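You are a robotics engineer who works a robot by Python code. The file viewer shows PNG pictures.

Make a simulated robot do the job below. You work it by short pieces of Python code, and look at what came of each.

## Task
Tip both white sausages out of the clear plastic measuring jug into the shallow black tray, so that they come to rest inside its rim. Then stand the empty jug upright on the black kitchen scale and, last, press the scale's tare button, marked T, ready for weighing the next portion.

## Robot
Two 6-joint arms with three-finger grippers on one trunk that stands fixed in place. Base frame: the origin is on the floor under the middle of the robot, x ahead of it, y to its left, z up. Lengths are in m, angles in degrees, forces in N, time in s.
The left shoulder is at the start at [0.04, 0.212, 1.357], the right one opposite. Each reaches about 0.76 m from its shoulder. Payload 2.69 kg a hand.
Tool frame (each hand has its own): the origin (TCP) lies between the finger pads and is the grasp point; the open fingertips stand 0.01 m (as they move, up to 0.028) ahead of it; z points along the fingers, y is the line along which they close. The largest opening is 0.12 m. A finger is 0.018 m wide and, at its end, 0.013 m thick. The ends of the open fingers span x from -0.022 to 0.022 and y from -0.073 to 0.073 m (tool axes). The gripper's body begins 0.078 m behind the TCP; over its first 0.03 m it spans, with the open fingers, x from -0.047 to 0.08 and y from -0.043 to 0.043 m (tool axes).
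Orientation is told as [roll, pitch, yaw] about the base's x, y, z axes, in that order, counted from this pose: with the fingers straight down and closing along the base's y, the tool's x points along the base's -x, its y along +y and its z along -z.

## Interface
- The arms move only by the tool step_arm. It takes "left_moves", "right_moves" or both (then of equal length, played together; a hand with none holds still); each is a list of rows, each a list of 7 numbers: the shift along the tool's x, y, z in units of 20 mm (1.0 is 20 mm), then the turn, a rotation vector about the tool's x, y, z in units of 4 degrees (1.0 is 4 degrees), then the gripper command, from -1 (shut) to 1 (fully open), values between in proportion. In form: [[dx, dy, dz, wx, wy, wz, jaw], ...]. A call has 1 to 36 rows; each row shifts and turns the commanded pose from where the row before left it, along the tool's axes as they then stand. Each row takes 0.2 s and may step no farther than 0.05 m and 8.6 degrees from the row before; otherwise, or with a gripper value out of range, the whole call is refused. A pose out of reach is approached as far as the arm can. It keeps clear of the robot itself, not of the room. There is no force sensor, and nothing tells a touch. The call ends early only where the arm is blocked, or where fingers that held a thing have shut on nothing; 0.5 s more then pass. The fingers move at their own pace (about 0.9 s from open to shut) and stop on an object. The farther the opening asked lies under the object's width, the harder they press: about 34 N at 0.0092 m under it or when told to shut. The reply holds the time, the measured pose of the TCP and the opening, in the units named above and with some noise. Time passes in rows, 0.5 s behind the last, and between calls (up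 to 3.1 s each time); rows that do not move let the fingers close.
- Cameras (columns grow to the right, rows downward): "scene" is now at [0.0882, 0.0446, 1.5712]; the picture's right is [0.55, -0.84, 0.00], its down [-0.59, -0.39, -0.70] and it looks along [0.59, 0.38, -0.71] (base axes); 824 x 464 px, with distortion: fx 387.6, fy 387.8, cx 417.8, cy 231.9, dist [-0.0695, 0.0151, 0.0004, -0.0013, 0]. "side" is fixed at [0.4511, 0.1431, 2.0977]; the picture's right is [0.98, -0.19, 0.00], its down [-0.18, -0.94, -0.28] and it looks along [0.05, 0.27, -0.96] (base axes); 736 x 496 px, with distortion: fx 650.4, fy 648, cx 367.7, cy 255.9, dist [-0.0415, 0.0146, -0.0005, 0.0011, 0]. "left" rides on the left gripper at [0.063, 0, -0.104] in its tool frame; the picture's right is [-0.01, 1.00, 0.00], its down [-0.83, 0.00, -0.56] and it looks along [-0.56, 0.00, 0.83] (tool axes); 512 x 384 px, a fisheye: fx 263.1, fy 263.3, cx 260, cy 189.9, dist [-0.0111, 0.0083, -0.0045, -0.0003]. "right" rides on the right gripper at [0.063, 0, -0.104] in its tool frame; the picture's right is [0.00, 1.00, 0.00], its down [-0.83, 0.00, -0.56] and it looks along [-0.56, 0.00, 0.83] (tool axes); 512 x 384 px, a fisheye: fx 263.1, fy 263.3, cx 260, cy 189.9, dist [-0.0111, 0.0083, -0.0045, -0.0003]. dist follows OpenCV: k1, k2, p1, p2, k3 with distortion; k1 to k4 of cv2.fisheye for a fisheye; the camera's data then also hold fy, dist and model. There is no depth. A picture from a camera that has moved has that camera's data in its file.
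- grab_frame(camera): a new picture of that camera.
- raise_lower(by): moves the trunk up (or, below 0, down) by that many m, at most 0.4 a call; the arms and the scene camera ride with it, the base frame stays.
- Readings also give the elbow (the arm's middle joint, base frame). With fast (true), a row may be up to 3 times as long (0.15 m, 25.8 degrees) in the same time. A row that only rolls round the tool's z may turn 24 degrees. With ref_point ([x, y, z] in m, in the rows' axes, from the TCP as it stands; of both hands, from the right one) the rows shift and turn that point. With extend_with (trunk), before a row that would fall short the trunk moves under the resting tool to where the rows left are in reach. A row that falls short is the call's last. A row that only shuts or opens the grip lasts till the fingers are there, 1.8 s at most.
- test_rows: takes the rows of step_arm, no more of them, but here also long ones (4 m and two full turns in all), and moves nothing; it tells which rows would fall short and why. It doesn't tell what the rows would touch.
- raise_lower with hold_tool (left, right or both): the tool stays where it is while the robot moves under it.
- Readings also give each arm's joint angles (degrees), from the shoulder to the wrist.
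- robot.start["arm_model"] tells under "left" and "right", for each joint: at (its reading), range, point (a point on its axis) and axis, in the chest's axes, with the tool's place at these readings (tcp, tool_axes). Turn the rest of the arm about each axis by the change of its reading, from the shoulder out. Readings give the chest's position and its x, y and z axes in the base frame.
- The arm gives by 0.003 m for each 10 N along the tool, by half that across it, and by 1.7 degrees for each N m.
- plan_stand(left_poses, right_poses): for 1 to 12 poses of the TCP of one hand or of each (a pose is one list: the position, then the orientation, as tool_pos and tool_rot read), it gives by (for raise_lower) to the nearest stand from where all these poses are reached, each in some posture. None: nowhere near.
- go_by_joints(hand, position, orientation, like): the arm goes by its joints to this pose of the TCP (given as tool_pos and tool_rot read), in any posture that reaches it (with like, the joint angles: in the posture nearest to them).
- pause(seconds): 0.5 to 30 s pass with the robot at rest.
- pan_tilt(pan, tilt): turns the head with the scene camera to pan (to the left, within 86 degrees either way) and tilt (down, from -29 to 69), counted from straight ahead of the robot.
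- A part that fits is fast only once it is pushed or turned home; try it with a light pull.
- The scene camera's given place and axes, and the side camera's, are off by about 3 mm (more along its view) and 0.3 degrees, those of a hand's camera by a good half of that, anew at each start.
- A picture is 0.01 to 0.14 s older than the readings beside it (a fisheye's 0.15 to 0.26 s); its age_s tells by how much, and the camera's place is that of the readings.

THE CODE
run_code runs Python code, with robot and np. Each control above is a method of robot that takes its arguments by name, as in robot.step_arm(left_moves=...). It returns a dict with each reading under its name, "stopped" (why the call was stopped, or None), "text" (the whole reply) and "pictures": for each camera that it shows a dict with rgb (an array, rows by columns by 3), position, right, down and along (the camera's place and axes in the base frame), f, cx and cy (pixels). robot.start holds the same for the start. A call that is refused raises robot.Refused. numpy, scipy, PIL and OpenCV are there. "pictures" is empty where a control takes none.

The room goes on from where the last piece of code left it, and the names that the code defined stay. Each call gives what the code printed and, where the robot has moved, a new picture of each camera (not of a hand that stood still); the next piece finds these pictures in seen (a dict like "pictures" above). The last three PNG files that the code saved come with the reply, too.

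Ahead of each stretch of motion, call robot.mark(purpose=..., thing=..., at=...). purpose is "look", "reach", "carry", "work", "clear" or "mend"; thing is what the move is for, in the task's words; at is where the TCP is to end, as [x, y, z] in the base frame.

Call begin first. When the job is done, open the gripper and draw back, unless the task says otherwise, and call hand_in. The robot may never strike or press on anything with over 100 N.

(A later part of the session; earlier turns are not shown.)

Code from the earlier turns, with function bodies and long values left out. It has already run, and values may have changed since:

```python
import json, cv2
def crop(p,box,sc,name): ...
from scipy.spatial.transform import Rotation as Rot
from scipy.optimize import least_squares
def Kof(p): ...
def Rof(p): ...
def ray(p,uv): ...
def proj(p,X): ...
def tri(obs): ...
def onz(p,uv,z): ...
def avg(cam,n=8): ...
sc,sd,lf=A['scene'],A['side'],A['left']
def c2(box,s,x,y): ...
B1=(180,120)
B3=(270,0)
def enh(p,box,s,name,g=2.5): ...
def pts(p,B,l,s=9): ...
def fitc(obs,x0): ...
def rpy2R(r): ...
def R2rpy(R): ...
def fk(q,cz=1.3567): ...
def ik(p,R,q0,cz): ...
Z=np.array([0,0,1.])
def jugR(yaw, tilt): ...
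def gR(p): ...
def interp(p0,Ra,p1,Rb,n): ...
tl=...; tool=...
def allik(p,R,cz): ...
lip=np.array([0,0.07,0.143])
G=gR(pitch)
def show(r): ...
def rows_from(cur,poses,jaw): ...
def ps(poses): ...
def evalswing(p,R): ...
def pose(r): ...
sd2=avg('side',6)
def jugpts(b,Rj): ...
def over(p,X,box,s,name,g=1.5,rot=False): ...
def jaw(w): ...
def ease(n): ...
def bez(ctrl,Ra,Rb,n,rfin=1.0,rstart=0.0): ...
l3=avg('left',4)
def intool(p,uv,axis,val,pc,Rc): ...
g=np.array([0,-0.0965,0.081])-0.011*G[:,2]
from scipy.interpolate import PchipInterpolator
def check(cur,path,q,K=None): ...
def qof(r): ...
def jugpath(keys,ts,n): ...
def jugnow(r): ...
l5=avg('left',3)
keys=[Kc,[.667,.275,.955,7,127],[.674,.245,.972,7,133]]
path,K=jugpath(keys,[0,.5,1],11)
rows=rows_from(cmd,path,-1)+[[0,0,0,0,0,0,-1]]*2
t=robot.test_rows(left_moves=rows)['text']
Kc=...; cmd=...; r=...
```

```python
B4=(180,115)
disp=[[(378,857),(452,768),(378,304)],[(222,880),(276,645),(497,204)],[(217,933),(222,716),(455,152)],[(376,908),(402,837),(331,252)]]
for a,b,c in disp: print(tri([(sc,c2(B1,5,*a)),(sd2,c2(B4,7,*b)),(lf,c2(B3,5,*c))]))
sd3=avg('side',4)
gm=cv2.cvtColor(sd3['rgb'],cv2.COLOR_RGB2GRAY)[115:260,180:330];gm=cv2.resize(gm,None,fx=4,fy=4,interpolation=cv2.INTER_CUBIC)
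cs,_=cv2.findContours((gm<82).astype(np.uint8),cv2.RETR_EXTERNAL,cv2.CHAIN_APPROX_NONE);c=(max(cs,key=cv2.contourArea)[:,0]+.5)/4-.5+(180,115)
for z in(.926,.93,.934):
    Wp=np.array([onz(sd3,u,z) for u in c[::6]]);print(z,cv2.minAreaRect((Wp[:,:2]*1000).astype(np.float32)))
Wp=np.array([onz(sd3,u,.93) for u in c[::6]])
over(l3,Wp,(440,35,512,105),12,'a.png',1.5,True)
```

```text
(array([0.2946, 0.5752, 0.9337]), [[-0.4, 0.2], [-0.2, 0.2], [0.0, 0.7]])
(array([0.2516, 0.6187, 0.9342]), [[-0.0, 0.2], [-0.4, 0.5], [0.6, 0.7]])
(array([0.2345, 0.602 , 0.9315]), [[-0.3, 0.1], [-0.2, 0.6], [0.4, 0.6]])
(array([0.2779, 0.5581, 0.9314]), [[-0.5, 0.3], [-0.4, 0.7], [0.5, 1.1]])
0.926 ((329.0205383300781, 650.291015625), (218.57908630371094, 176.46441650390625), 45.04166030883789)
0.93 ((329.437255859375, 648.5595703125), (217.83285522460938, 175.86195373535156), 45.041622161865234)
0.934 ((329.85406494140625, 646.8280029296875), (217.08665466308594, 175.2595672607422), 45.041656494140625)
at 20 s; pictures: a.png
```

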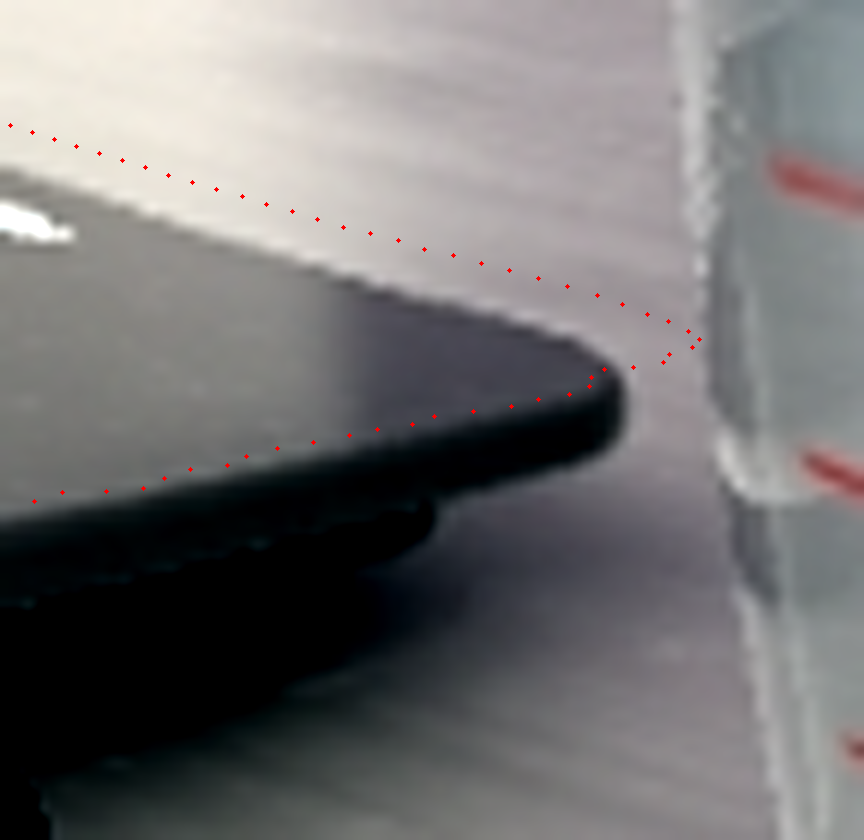

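```python
sb=np.array([.336,.658,.929]);YS=50
Le=sb+Z*.02+jugR(YS,0)@lip
keys=[Kc,[.65,.33,1.0,7,105],[.60,.43,1.05,10,72],[.50,.55,1.11,22,36],[.36,.665,1.135,42,7],[Le[0]+.008,Le[1]-.004,1.118,YS-.5,0],[*Le,YS,0]]
path,K=jugpath(keys,[0,.17,.36,.58,.8,.92,1],33)
check(cmd,path,qof(r),K)
rows=rows_from(cmd,path,-1)
print(robot.test_rows(left_moves=rows)['text'])
```

```text
max step 0.02707146334290609 7.8923750115695
0 [0.6547 0.3146 1.1374] [ 32.  17.  53. 148. -25.  -3.] 0.0 tilt 131 low 0.974
1 [0.6541 0.315  1.1415] [ 31.  17.  55. 144. -24.  -1.] 0.0 tilt 129 low 0.975
2 [0.6533 0.3153 1.1458] [ 31.  18.  57. 140. -23.   2.] 0.0 tilt 126 low 0.977
3 [0.6523 0.3156 1.1504] [ 30.  19.  59. 134. -22.   6.] 0.0 tilt 124 low 0.980
4 [0.6509 0.3158 1.1555] [ 30.  19.  62. 128. -20.  10.] 0.0 tilt 121 low 0.983
5 [0.6491 0.3159 1.161 ] [ 29.  20.  65. 119. -20.  16.] 0.0 tilt 117 low 0.986
6 [0.6467 0.3158 1.1667] [ 29.  21.  68. 109. -19.  24.] 0.0 tilt 113 low 0.991
7 [0.6437 0.3157 1.1724] [ 28.  22.  71.  98. -19.  32.] 0.0 tilt 108 low 0.996
8 [0.6399 0.3156 1.1777] [ 28.  23.  75.  87. -20.  39.] 0.0 tilt 103 low 1.002
9 [0.6351 0.3155 1.1828] [ 27.  24.  78.  75. -22.  47.] 0.0 tilt 97 low 1.010
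10 [0.6291 0.3158 1.1872] [ 26.  25.  83.  64. -24.  53.] 0.0 tilt 91 low 1.020
11 [0.622  0.317  1.1902] [ 25.  26.  87.  55. -28.  58.] 0.0 tilt 84 low 1.031
12 [0.6138 0.32   1.1911] [ 24.  27.  91.  46. -31.  60.] 0.0 tilt 76 low 1.029
13 [0.6042 0.3257 1.1894] [ 22.  29.  95.  40. -34.  61.] 0.0 tilt 69 low 1.022
14 [0.5939 0.3342 1.1865] [ 21.  30.  99.  33. -38.  62.] 0.0 tilt 61 low 1.017
15 [0.5831 0.3457 1.182 ] [ 19.  31. 102.  26. -42.  63.] 0.0 tilt 54 low 1.014
16 [0.5721 0.3606 1.1756] [ 17.  32. 105.  20. -45.  63.] 0.0 tilt 46 low 1.011
17 [0.5605 0.3784 1.1668] [ 15.  34. 107.  14. -47.  63.] 0.0 tilt 40 low 1.008
18 [0.5484 0.3985 1.1558] [ 13.  35. 108.   9. -49.  63.] 0.0 tilt 33 low 1.004
19 [0.5365 0.4201 1.1449] [ 11.  36. 108.   4. -51.  63.] 0.0 tilt 28 low 1.002
20 [0.5246 0.4421 1.1346] [  9.  38. 108.  -0. -52.  64.] 0.0 tilt 23 low 1.000
21 [0.5126 0.4639 1.1251] [  7.  39. 107.  -4. -53.  65.] 0.0 tilt 18 low 0.999
22 [0.5002 0.4848 1.1163] [  5.  41. 106.  -7. -55.  66.] 0.0 tilt 14 low 0.998
23 [0.4875 0.5043 1.1083] [  3.  42. 105. -10. -56.  67.] 0.0 tilt 11 low 0.997
24 [0.4745 0.5218 1.101 ] [  2.  44. 104. -12. -57.  69.] 0.0 tilt 8 low 0.996
25 [0.4611 0.5372 1.094 ] [ -1.  46. 103. -13. -57.  71.] 0.0 tilt 6 low 0.995
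26 [0.4482 0.55   1.0867] [ -3.  47. 103. -15. -58.  73.] 0.0 tilt 4 low 0.992
27 [0.4366 0.5608 1.0796] [ -5.  48. 102. -16. -58.  75.] 0.0 tilt 3 low 0.988
28 [0.4261 0.5699 1.0728] [ -6.  49. 101. -17. -59.  77.] 0.0 tilt 1 low 0.984
29 [0.4169 0.5777 1.0661] [ -8.  49. 101. -18. -59.  79.] 0.0 tilt 0 low 0.980
30 [0.409  0.5839 1.0577] [ -9.  49.  99. -20. -58.  81.] 0.0 tilt 0 low 0.973
31 [0.4047 0.5871 1.046 ] [-10.  48.  98. -22. -56.  82.] 0.0 tilt 0 low 0.961
32 [0.4033 0.5881 1.0338] [-10.  46.  95. -24. -54.  83.] 0.0 tilt 0 low 0.949
every row is in reach
at 20 s; pictures: scene, side
```

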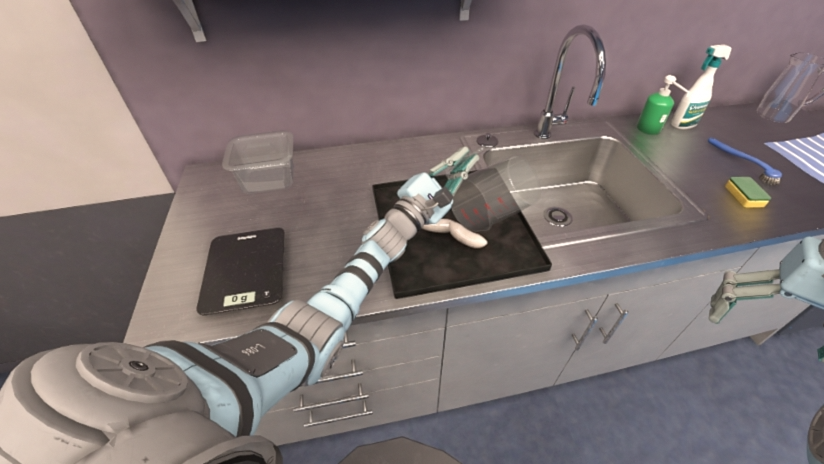

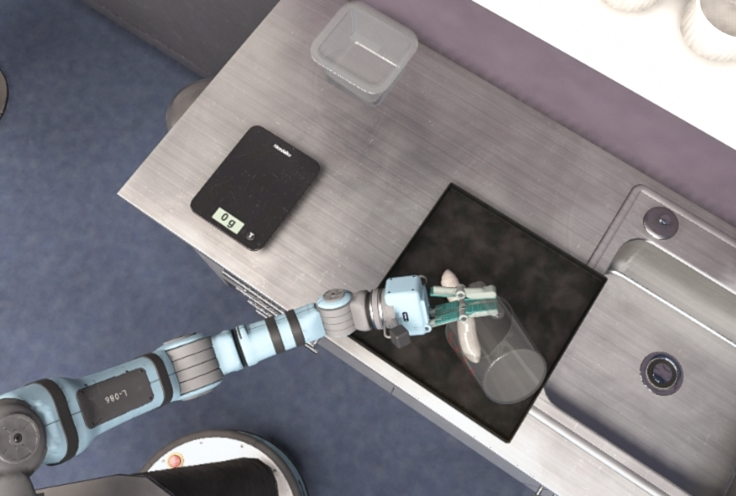

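```python
robot.mark(purpose='carry',thing='empty jug',at=tool(sb,jugR(YS,0))[0].round(3).tolist())
r=robot.step_arm(left_moves=rows);show(r);cmd=path[-1];Kc=K[-1]
l6=avg('left',3);sd4=avg('side',4);sc4=avg('scene',4)
X=jugpts(*jugnow(r))
over(l6,X,(180,0,512,300),3,'a.png',1.2,True);over(sd4,X,(175,95,375,275),5,'b.png',1.3);over(sc4,X,(160,160,360,330),5,'c.png',1.3)
```

```text
{'stopped': None, 'clock': 26.7, 'left_tool_pos': [0.4029, 0.5888, 1.0308], 'left_tool_rot': [-0.9, -69.8, 51.0], 'left_grip_width': 0.0096, 'left_joint angles': [-9.6, 46.8, 0.0, 95.0, -23.2, -53.8, 83.1], 'chest position': [0.0011, -0.0001, 1.3572]}
at 27 s; pictures: scene, left, side, a.png, b.png, c.png
```

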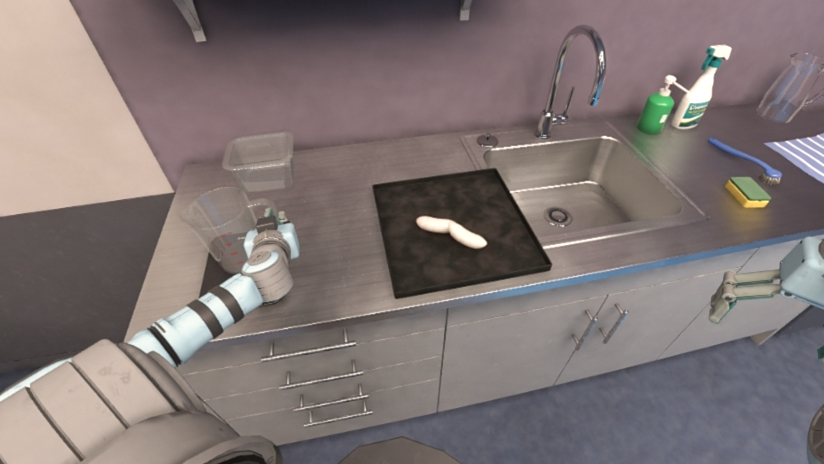

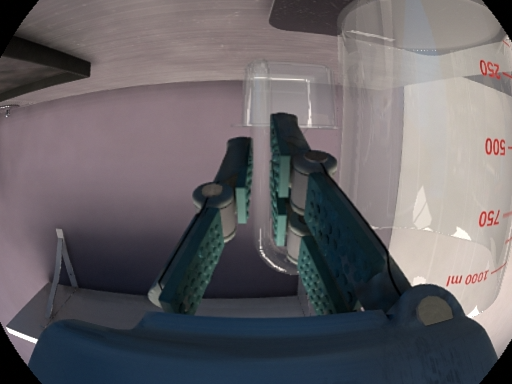

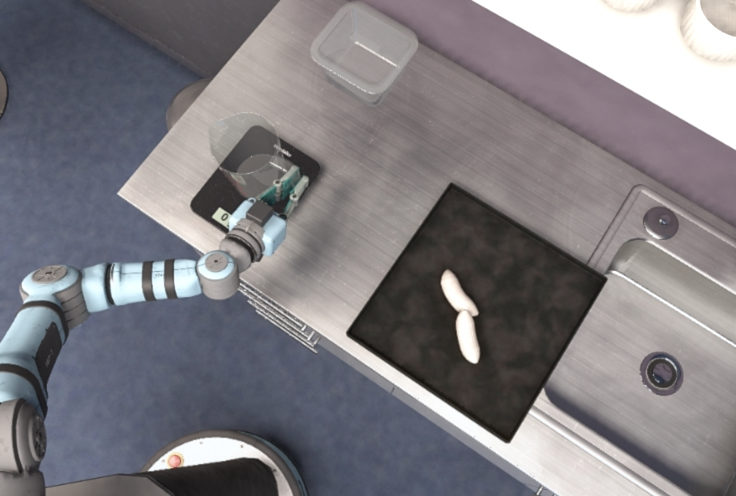

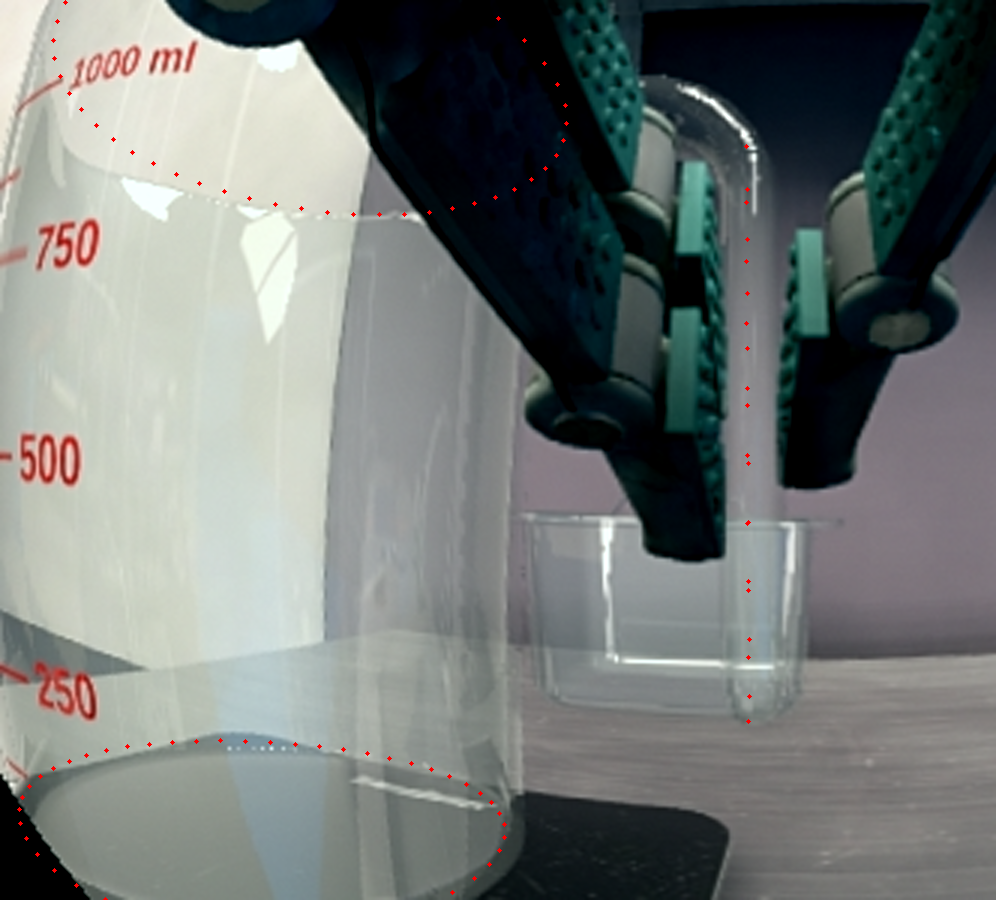

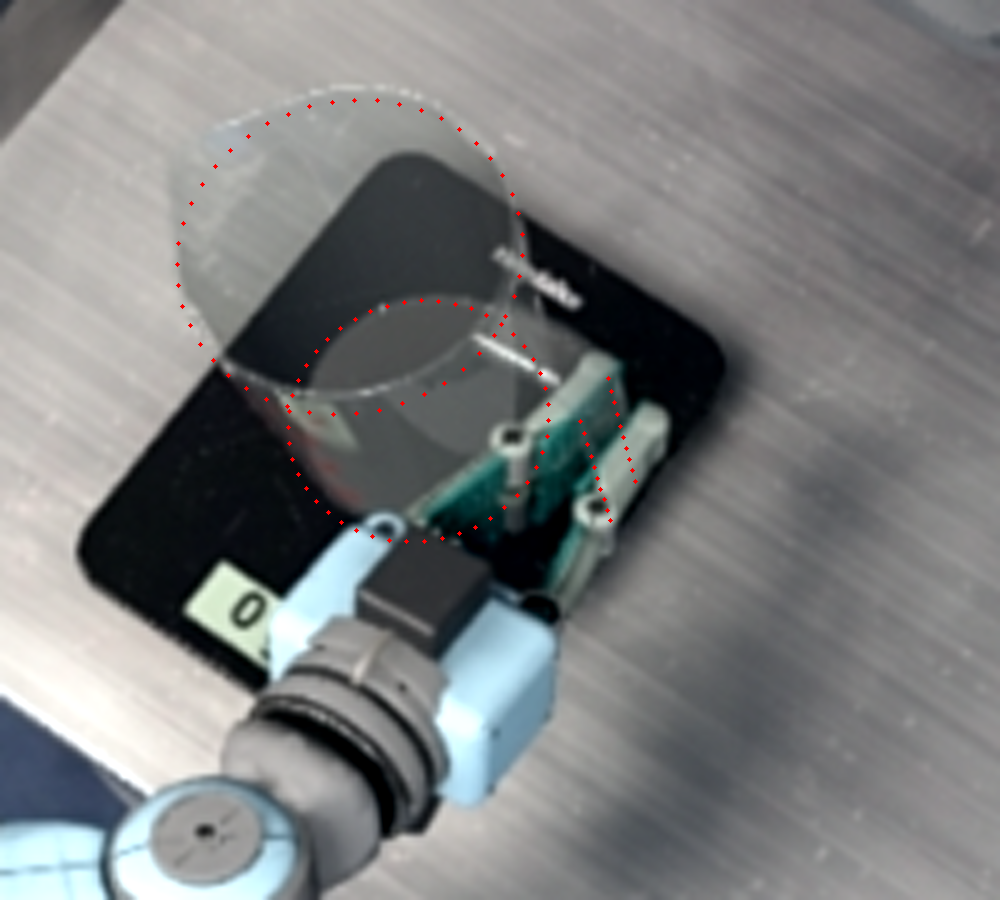

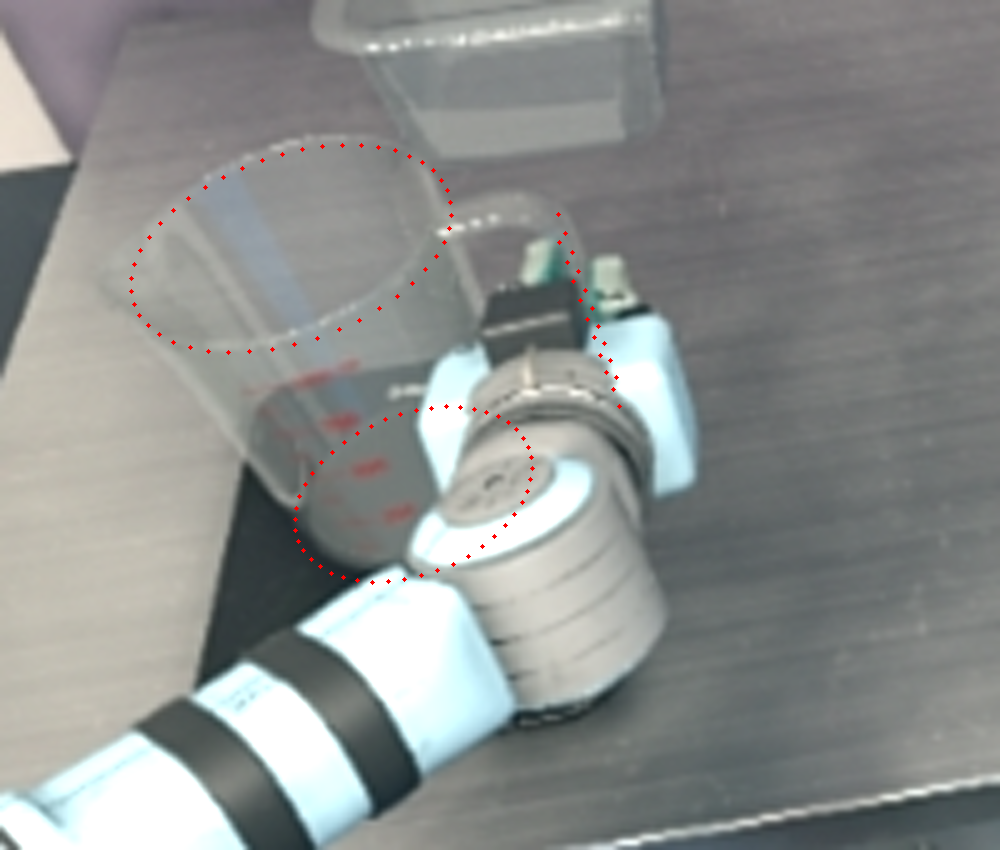

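```python
def rr(box,s,l): return [(box[2]-x/s-.5,box[3]-y/s-.5) for x,y in l]
o6=[(l6,u) for u in rr((180,0,512,300),3,[(540,793),(600,800),(680,809),(715,819),(729,838),(725,870),(719,897)])]
o3=[(l3,u) for u in rr((440,35,512,105),12,[(10,168),(150,220),(330,275),(500,322),(590,355),(560,400),(400,435),(200,478),(20,518)])]
ol=[(lf,c2(B3,5,*u)) for u in[(600,130),(700,290),(790,440),(770,545),(680,620),(470,650),(380,533),(270,398),(525,712)]]
od=[(sd2,c2(B4,7,*u)) for u in[(420,180),(280,348),(130,538),(660,132),(800,222),(760,695),(640,850)]]
def sdres(x):
    out=[]
    for p,u in o6+o3+ol+od:
        q=onz(p,u,x[0])[:2]-x[1:3];a=np.radians(45);q=np.abs([q@[np.cos(a),np.sin(a)],q@[-np.sin(a),np.cos(a)]])-[.107-.018,x[3]-.018]
        out.append((np.linalg.norm(np.maximum(q,0))+min(q.max(),0)-.018)*1000)
    return out
f=least_squares(sdres,[.93,.325,.647,.082]);print(f.x,f.fun.round(1));print(jugnow(r))
```

```text
[0.9256 0.3263 0.6525 0.0844] [-2.4 -2.2 -3.5 -1.9  1.4  2.8  3.3  0.3 -1.4 -1.2 -0.9 -2.3 -2.5 -3.1
 -3.5 -3.1  0.5 -2.6 -2.   4.   3.5  2.5  1.5 -0.1  1.1  0.9  1.9  1.2
  3.3  3.   1.9  1.4]
(array([0.3356, 0.658 , 0.9455]), array([[ 0.6407, -0.7678, -0.002 ],
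       [ 0.7678,  0.6407,  0.0061],
       [-0.0035, -0.0054,  1.    ]]))
at 27 s; pictures: none, as the robot has not moved
```

```python
cur=pose(r)
pe,Re=tool(np.array([.336,.659,.9265]),jugR(YS,0))
path=bez([cur[0],pe],cur[1],Re,5)
r=robot.step_arm(left_moves=rows_from(cur,path,-1));show(r);print(pe,jugnow(r));cmd=path[-1]
l7=avg('left',3);sd5=avg('side',3)
X=jugpts(*jugnow(r))
over(l7,X,(180,0,512,300),3,'a.png',1.2,True);crop(sd5,(175,95,375,275),5,'b.png')
```

```text
{'stopped': None, 'clock': 28.0, 'left_tool_pos': [0.403, 0.5875, 1.0151], 'left_tool_rot': [3.9, -70.3, 46.2], 'left_grip_width': 0.0096, 'left_joint angles': [-8.5, 43.3, 0.0, 91.0, -27.7, -50.7, 82.5], 'chest position': [-0.0005, -0.0028, 1.3566]}
[0.4033 0.5891 1.0113] (array([0.3347, 0.6592, 0.9326]), array([[ 0.6446, -0.7644,  0.0137],
       [ 0.7645,  0.6443, -0.0193],
       [ 0.006 ,  0.0229,  0.9997]]))
at 28 s; pictures: scene, left, side, a.png, b.png
```

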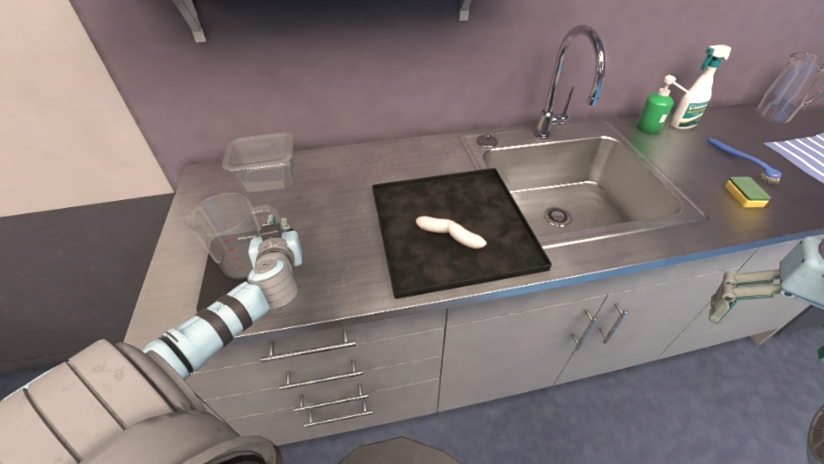

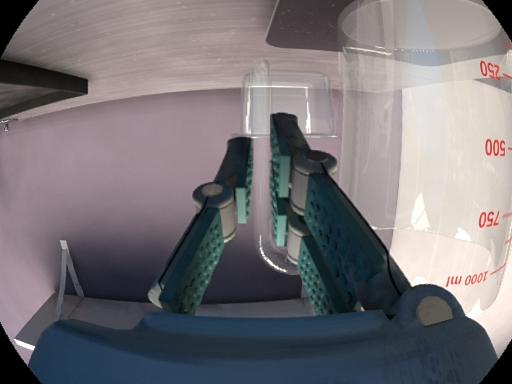

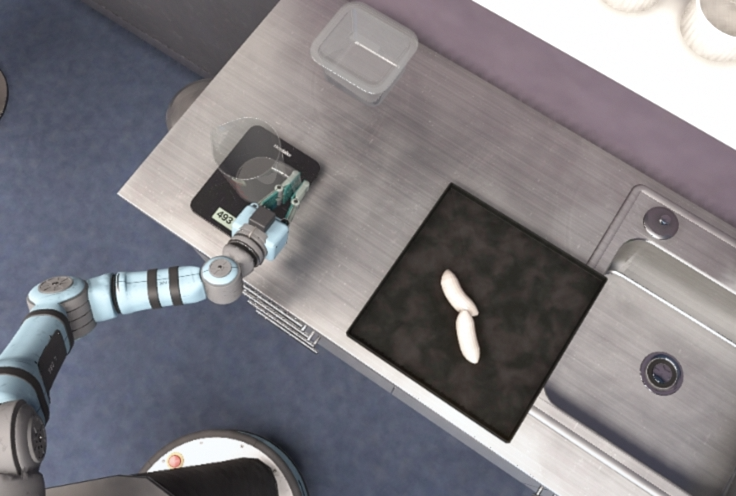

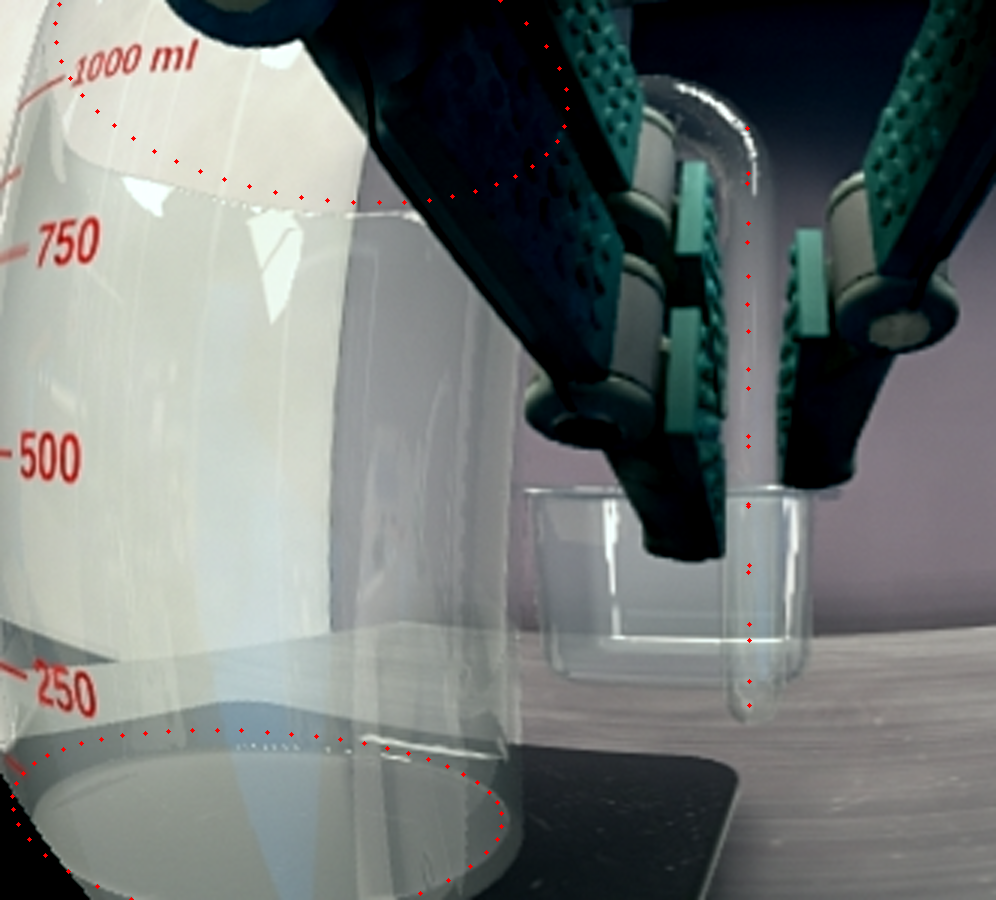

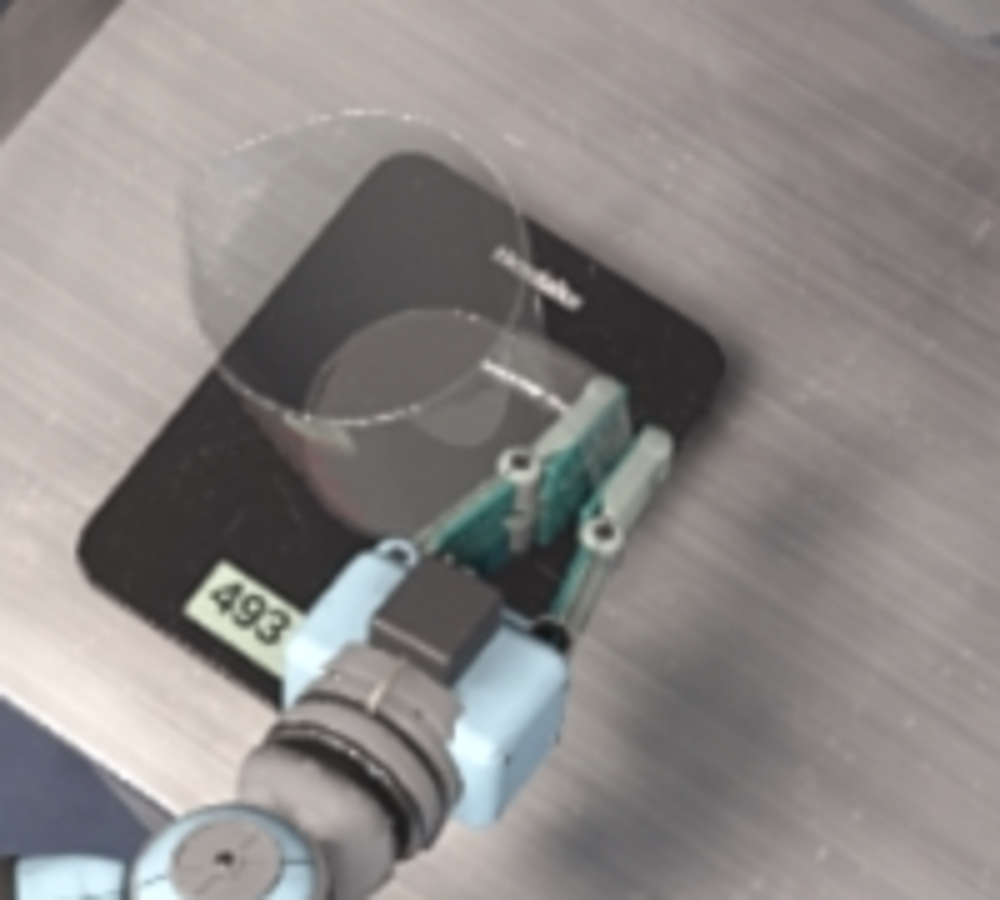

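```python
cur=pose(r)
Tb=np.array([.3034,.5500,.934]);RT=rpy2R([0,-40,65]);tip=np.array([.020,.006,.028])
ph=Tb+Z*.018-RT@tip
back=cur[0]-0.04*cur[1][:,2]
seg1=[(cur[0]-d*cur[1][:,2],cur[1]) for d in(.008,.022,.04)]
seg2=bez([back,back-0.045*cur[1][:,2],ph+np.array([0,-.02,.04]),ph],cur[1],RT,10)
path=seg1+seg2;jw=[.03]*3+[.03,.02]+[0]*8
check(cur,path,qof(r))
jc=np.array([.336,.661])
for (p,R),w in zip(path,jw):
    Pn=np.array([p+R@np.array([a,b,c]) for a in(-.022,.022) for b in(-.013-.015,.013+.015) for c in(.03,.01,-.01)]+[p+R@np.array([a,b,-.078]) for a in(-.047,.04) for b in(-.06,.06)])
    print(round(np.linalg.norm(Pn[:,:2]-jc,axis=1).min()-.057,3),end=' ')
rows=[[0,0,0,0,0,0,jaw(.03)]]+rows_from(cur,path,[jaw(w) for w in jw])
print(robot.test_rows(left_moves=rows+rows_from(path[-1],[(ph-Z*.025,RT)],-1))['text'])
```

```text
max step 0.018000000000000023 5.3091101539630845
0 [0.3982 0.5817 1.0178] [-10.  43.  94. -28. -53.  82.] 0.0 
1 [0.3898 0.5715 1.0225] [-12.  44.  98. -28. -56.  83.] 0.0 
2 [0.379  0.5585 1.0286] [-15.  44. 103. -28. -59.  84.] 0.0 
3 [0.3753 0.5544 1.0304] [-16.  45. 105. -26. -62.  83.] 0.0 
4 [0.3696 0.5489 1.0324] [-16.  46. 108. -23. -65.  82.] 0.0 
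5 [0.3603 0.5421 1.0339] [-17.  48. 112. -18. -70.  82.] 0.0 
6 [0.3475 0.5357 1.033 ] [-19.  50. 115. -13. -75.  83.] 0.0 
7 [0.3332 0.532  1.0281] [-20.  53. 117.  -6. -79.  86.] 0.0 
8 [0.3209 0.5322 1.0191] [-21.  57. 117.   1. -81.  89.] 0.0 
9 [0.3129 0.5353 1.0083] [-21.  59. 116.   6. -81.  91.] 0.0 
10 [0.3092 0.5392 0.9986] [-21.  59. 114.  10. -80.  91.] 0.0 
11 [0.308  0.5425 0.9914] [-20.  59. 111.  13. -79.  90.] 0.0 
12 [0.3077 0.545  0.9863] [-19.  59. 110.  14. -79.  89.] 0.0 
0.013 0.014 0.016 0.017 0.018 0.02 0.023 0.026 0.028 0.028 0.027 0.026 0.024 every row is in reach
at 28 s; pictures: scene, side
```

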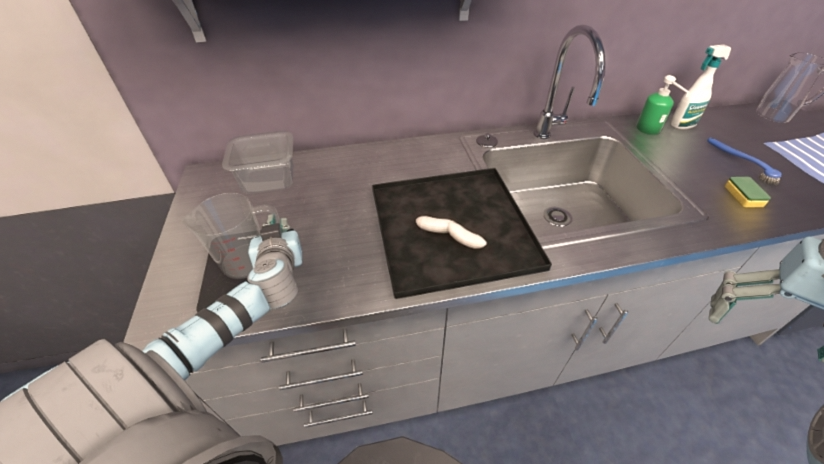

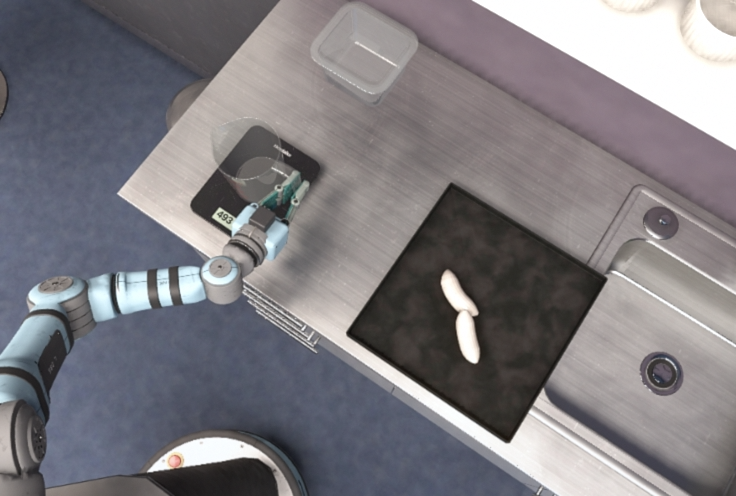

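```python
gf=robot.grab_frame(camera='left');print(gf['text'])
if 'left_tool_pos' in gf: cur=pose(gf)
seg1=[(cur[0]-d*cur[1][:,2],cur[1]) for d in(.008,.024,.042)]
robot.mark(purpose='clear',thing='empty jug',at=seg1[-1][0].round(3).tolist())
r=robot.step_arm(left_moves=[[0,0,0,0,0,0,jaw(.03)]]+rows_from(cur,seg1,jaw(.03)));show(r)
if r['stopped'] is None and r['left_grip_width']>.025:
    cur=pose(r)
    seg2=bez([cur[0],cur[0]-0.045*cur[1][:,2],ph+np.array([0,-.02,.04]),ph],cur[1],RT,10)
    robot.mark(purpose='reach',thing="scale's tare button",at=ph.round(3).tolist())
    r=robot.step_arm(left_moves=rows_from(cur,seg2,[jaw(.03),jaw(.02)]+[-1]*8));show(r);print(ph);cmd=seg2[-1]
    l8=avg('left',3);sd6=avg('side',3);sc6=avg('scene',3)
    a=np.linspace(0,2*np.pi,16);X=Tb+np.c_[.008*np.cos(a),.008*np.sin(a),0*a]
    over(l8,X,(180,10,380,190),5,'a.png',1.2,True);crop(sd6,(175,95,375,275),5,'b.png');crop(sc6,(160,170,360,340),5,'c.png')
```

```text
taken
{'stopped': None, 'clock': 29.9, 'left_tool_pos': [0.3784, 0.5587, 1.0278], 'left_tool_rot': [1.2, -70.0, 48.7], 'left_grip_width': 0.0292, 'left_joint angles': [-16.2, 45.3, 0.0, 103.3, -27.2, -59.0, 85.3], 'chest position': [-0.0007, 0.0001, 1.3568]}
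{'stopped': None, 'clock': 32.2, 'left_tool_pos': [0.308, 0.5444, 0.9839], 'left_tool_rot': [0.1, -40.2, 65.2], 'left_grip_width': 0.0001, 'left_joint angles': [-19.0, 58.5, 0.0, 110.0, 13.8, -78.9, 89.2], 'chest position': [-0.0008, 0.0001, 1.3569]}
[0.3077 0.545  0.9863]
at 32 s; pictures: scene, left, side, a.png, b.png, c.png
```

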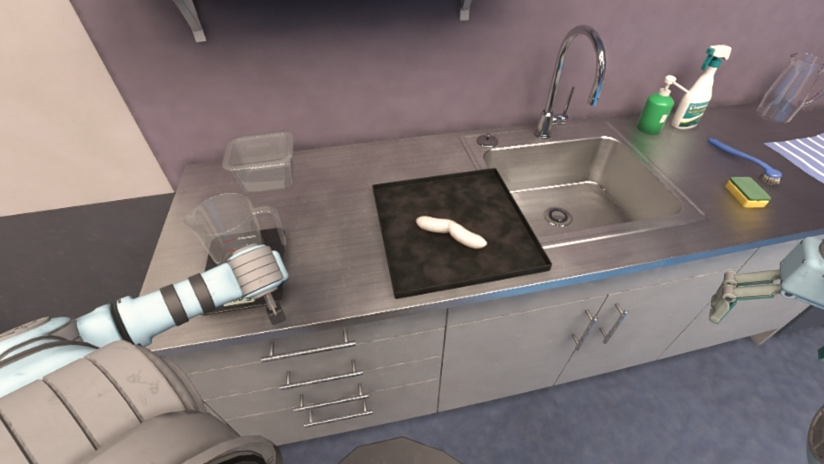

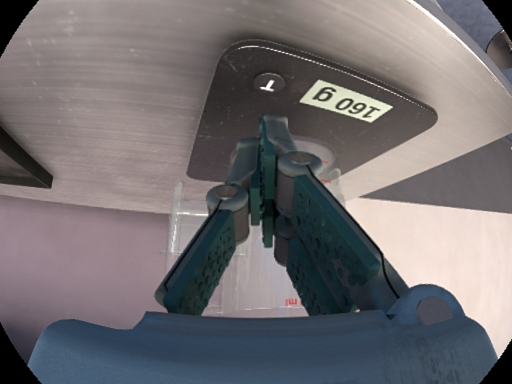

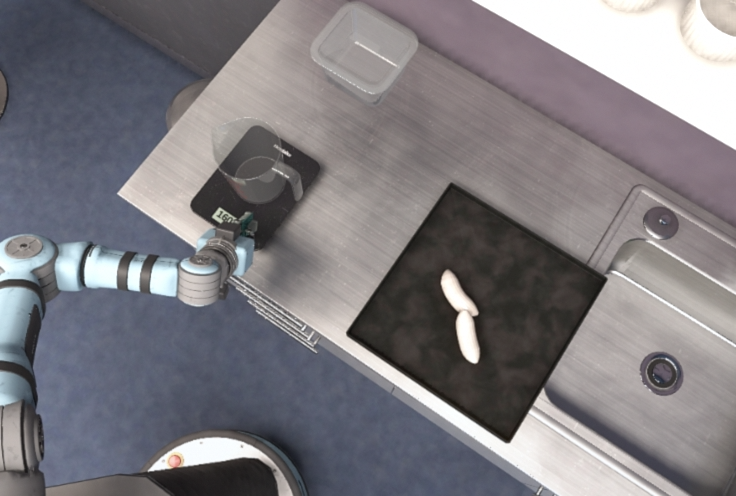

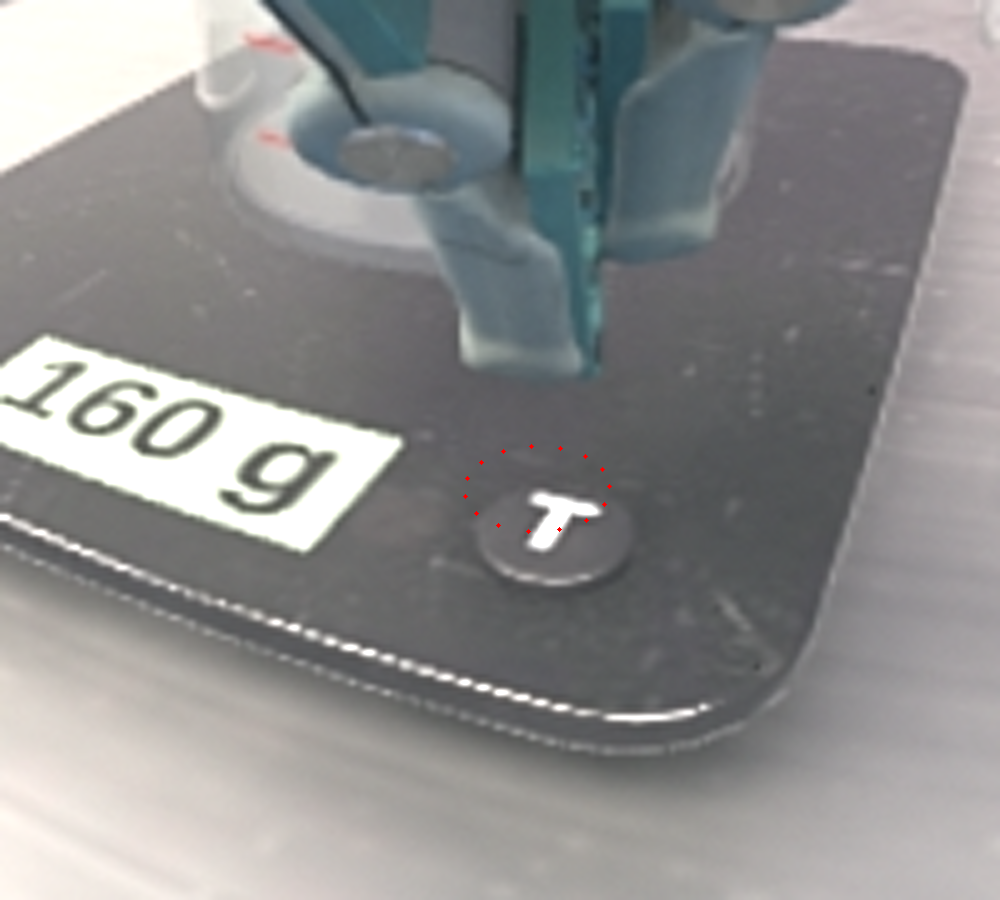

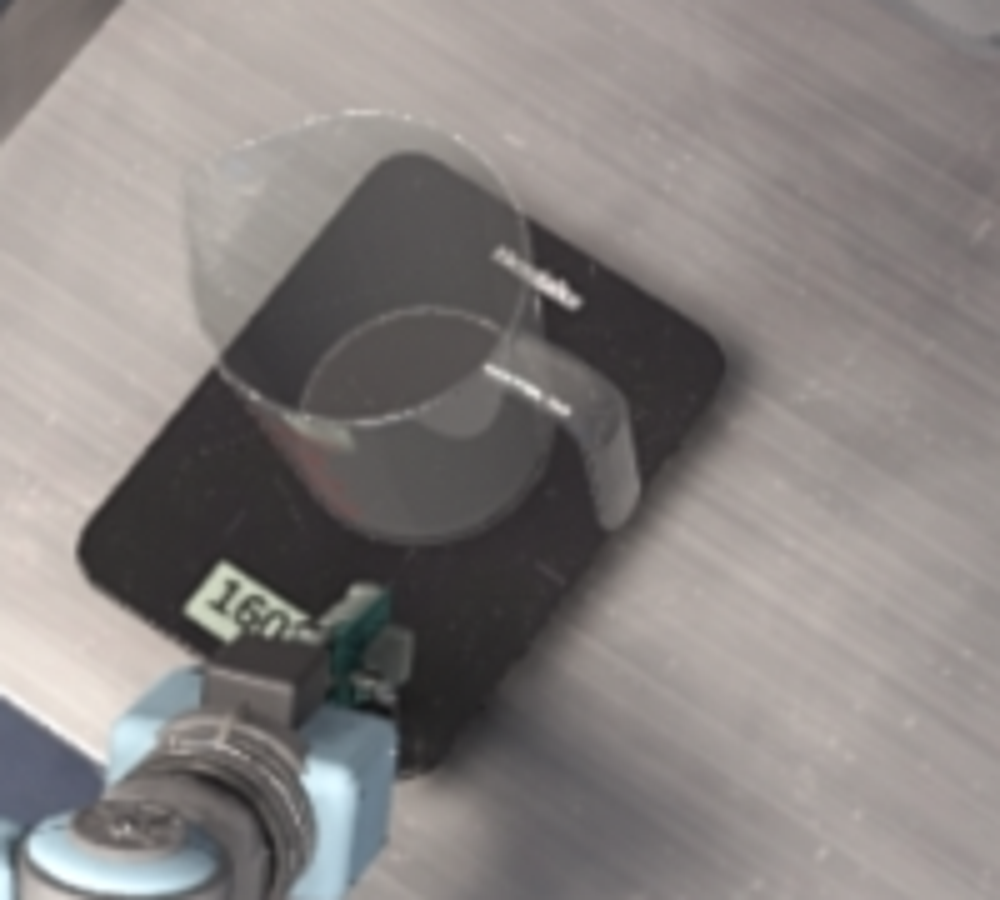

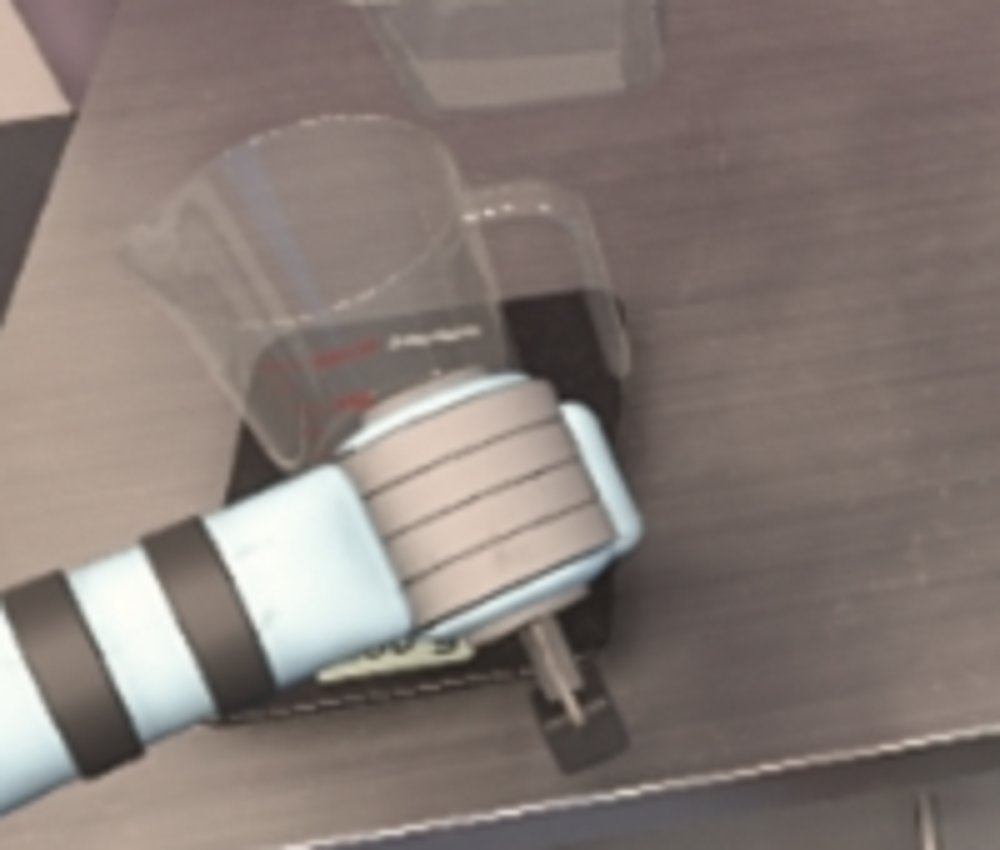

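```python
bx=(180,10,380,190)
uT=rr(bx,5,[(555,527)])[0]
print(tri([(l8,uT),(lf,c2(B3,5,303,319))]))
print(tri([(l8,uT),(sd2,c2(B4,7,493,845))]))
print(tri([(l8,uT),(sc,c2(B1,5,435,868))]))
print('disp',tri([(l8,rr(bx,5,[(404,436)])[0]),(lf,c2(B3,5,378,304))]),tri([(l8,rr(bx,5,[(308,553)])[0]),(lf,c2(B3,5,331,252))]))
print('disp',tri([(l8,rr(bx,5,[(404,436)])[0]),(sd2,c2(B4,7,452,768))]),tri([(l8,rr(bx,5,[(308,553)])[0]),(sd2,c2(B4,7,402,837))]))
pc,Rc=pose(r);print('cam in tool',Rc.T@(l8['position']-pc))
for u in((465,368),(530,376),(598,378)): 
    t_=intool(l8,rr(bx,5,[u])[0],0,.022,pc,Rc);print(t_,pc+Rc@t_, intool(l8,rr(bx,5,[u])[0],2,.028,pc,Rc))
for z in(.928,.93,.932,.934):print(onz(l8,uT,z))
```

```text
(array([0.303 , 0.5482, 0.9297]), [[2.7, 0.0], [-0.4, 0.7]])
(array([0.304 , 0.5524, 0.9274]), [[3.9, 1.5], [1.1, 0.6]])
(array([0.3129, 0.5691, 0.9109]), [[0.6, -0.0], [0.2, -0.1]])
disp (array([0.2949, 0.5773, 0.9258]), [[1.6, -0.1], [-0.2, 0.5]]) (array([0.2773, 0.5586, 0.9256]), [[1.8, -0.2], [-0.1, 0.5]])
disp (array([0.295 , 0.5779, 0.9258]), [[1.8, 0.5], [0.6, 0.2]]) (array([0.2782, 0.5621, 0.9229]), [[1.2, 0.3], [0.4, 0.1]])
cam in tool [ 0.0618  0.0005 -0.105 ]
[0.022  0.0129 0.0203] [0.2947 0.5465 0.9542] [0.0195 0.0137 0.028 ]
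[0.022  0.0066 0.0228] [0.3011 0.5453 0.9523] [0.0204 0.0068 0.028 ]
[ 0.022  -0.0002  0.0234] [0.3075 0.5428 0.9518] [ 0.0206 -0.0003  0.028 ]
[0.3052 0.5495 0.928 ]
[0.3042 0.5472 0.93  ]
[0.3033 0.545  0.932 ]
[0.3023 0.5427 0.934 ]
at 32 s; pictures: none, as the robot has not moved
```

```python
cur=pose(r);d=np.array([.0017,-.0015,0])
pts_=[cur[0]+d*f_+Z*z_ for f_,z_ in((.5,-.007),(1,-.015),(1,-.021),(1,-.0245),(1,-.027),(1,-.027),(1,-.027),(1,-.02),(1,-.008),(1,.004))]
robot.mark(purpose='work',thing="scale's tare button",at=pts_[4].round(3).tolist())
r=robot.step_arm(left_moves=rows_from(cur,[(p,cur[1]) for p in pts_],-1));show(r)
l9=avg('left',3);over(l9,Tb,(180,10,440,190),4,'a.png',1.2,True)
```

```text
{'stopped': None, 'clock': 34.7, 'left_tool_pos': [0.3081, 0.5413, 0.9902], 'left_tool_rot': [0.1, -40.3, 65.1], 'left_grip_width': 0.0001, 'left_joint angles': [-18.7, 58.9, 0.0, 110.8, 14.2, -79.8, 89.3], 'chest position': [-0.001, -0.0001, 1.3568]}
at 35 s; pictures: scene, left, side, a.png
```

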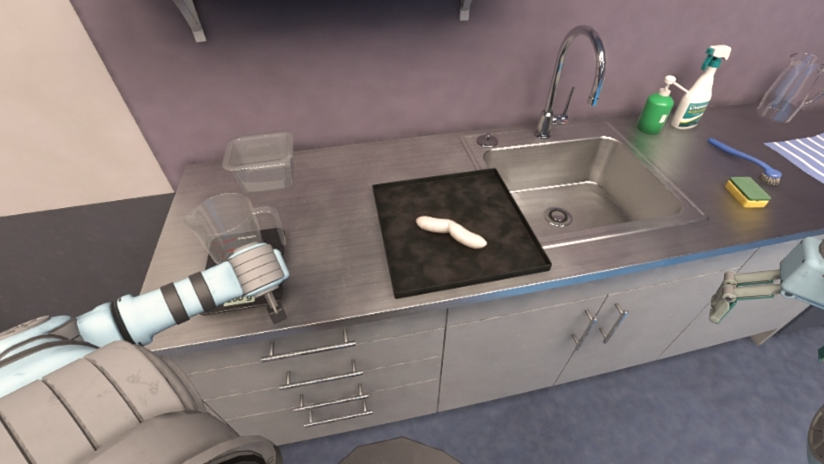

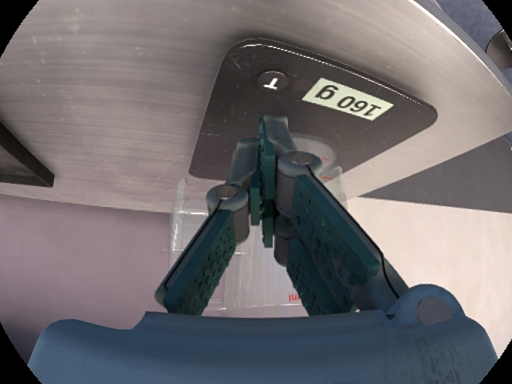

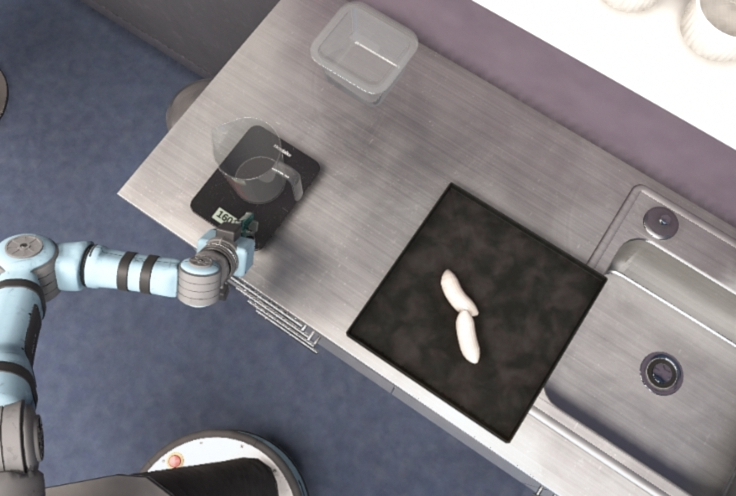

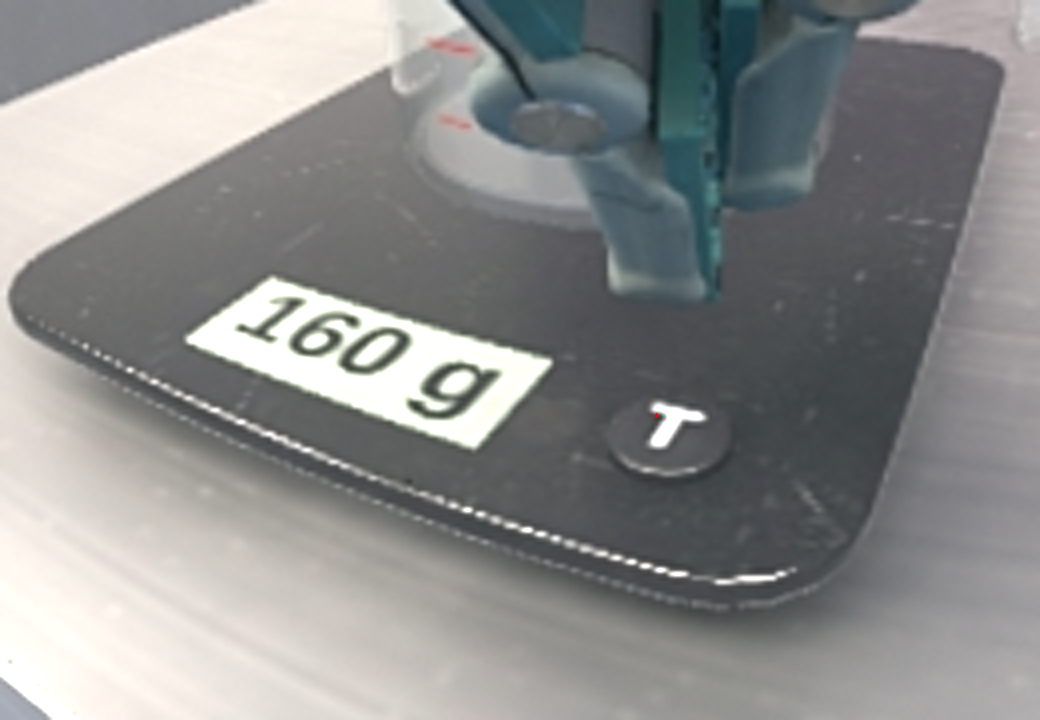

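```python
r=robot.pause(seconds=1.0);show(r)
l10=avg('left',4);bx2=(180,10,440,190);over(l10,Tb,bx2,4,'a.png',1.2,True)
pc,Rc=pose(r)
for p in(l8,l9,l10): print(p['position'],p['along'])
print('cam in tool',Rc.T@(l10['position']-pc))
u9=rr(bx2,4,[(670,428)])[0]
for z in(.926,.928,.93,.932,.934):print(onz(l8,uT,z),onz(l9,u9,z),onz(l10,u9,z))
print([robot.grab_frame(camera='left')['pictures']['left']['position'] for _ in range(5)])
```

```text
{'stopped': None, 'clock': 35.7, 'left_tool_pos': [0.3081, 0.5415, 0.9901], 'left_tool_rot': [0.1, -40.3, 65.2], 'left_grip_width': 0.0001, 'left_joint angles': [-18.6, 58.9, 0.0, 110.7, 14.1, -79.9, 89.2], 'chest position': [-0.0009, 0.0, 1.3569]}
[0.2595 0.4401 1.0242] [ 0.4073  0.8706 -0.2759]
[0.2607 0.438  1.0294] [ 0.4082  0.871  -0.2733]
[0.2607 0.4381 1.0293] [ 0.4073  0.8714 -0.2734]
cam in tool [ 0.0614 -0.0002 -0.1035]
[0.3061 0.5518 0.926 ] [0.3076 0.5557 0.926 ] [0.3074 0.5557 0.926 ]
[0.3052 0.5495 0.928 ] [0.3067 0.5534 0.928 ] [0.3065 0.5534 0.928 ]
[0.3042 0.5472 0.93  ] [0.3058 0.5511 0.93  ] [0.3056 0.5511 0.93  ]
[0.3033 0.545  0.932 ] [0.3049 0.5488 0.932 ] [0.3047 0.5488 0.932 ]
[0.3023 0.5427 0.934 ] [0.304  0.5465 0.934 ] [0.3038 0.5466 0.934 ]
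[array([0.2607, 0.4381, 1.0293]), array([0.2607, 0.4381, 1.0293]), array([0.2607, 0.4381, 1.0293]), array([0.2607, 0.4381, 1.0293]), array([0.2607, 0.4381, 1.0293])]
at 36 s; pictures: scene, side, a.png
```

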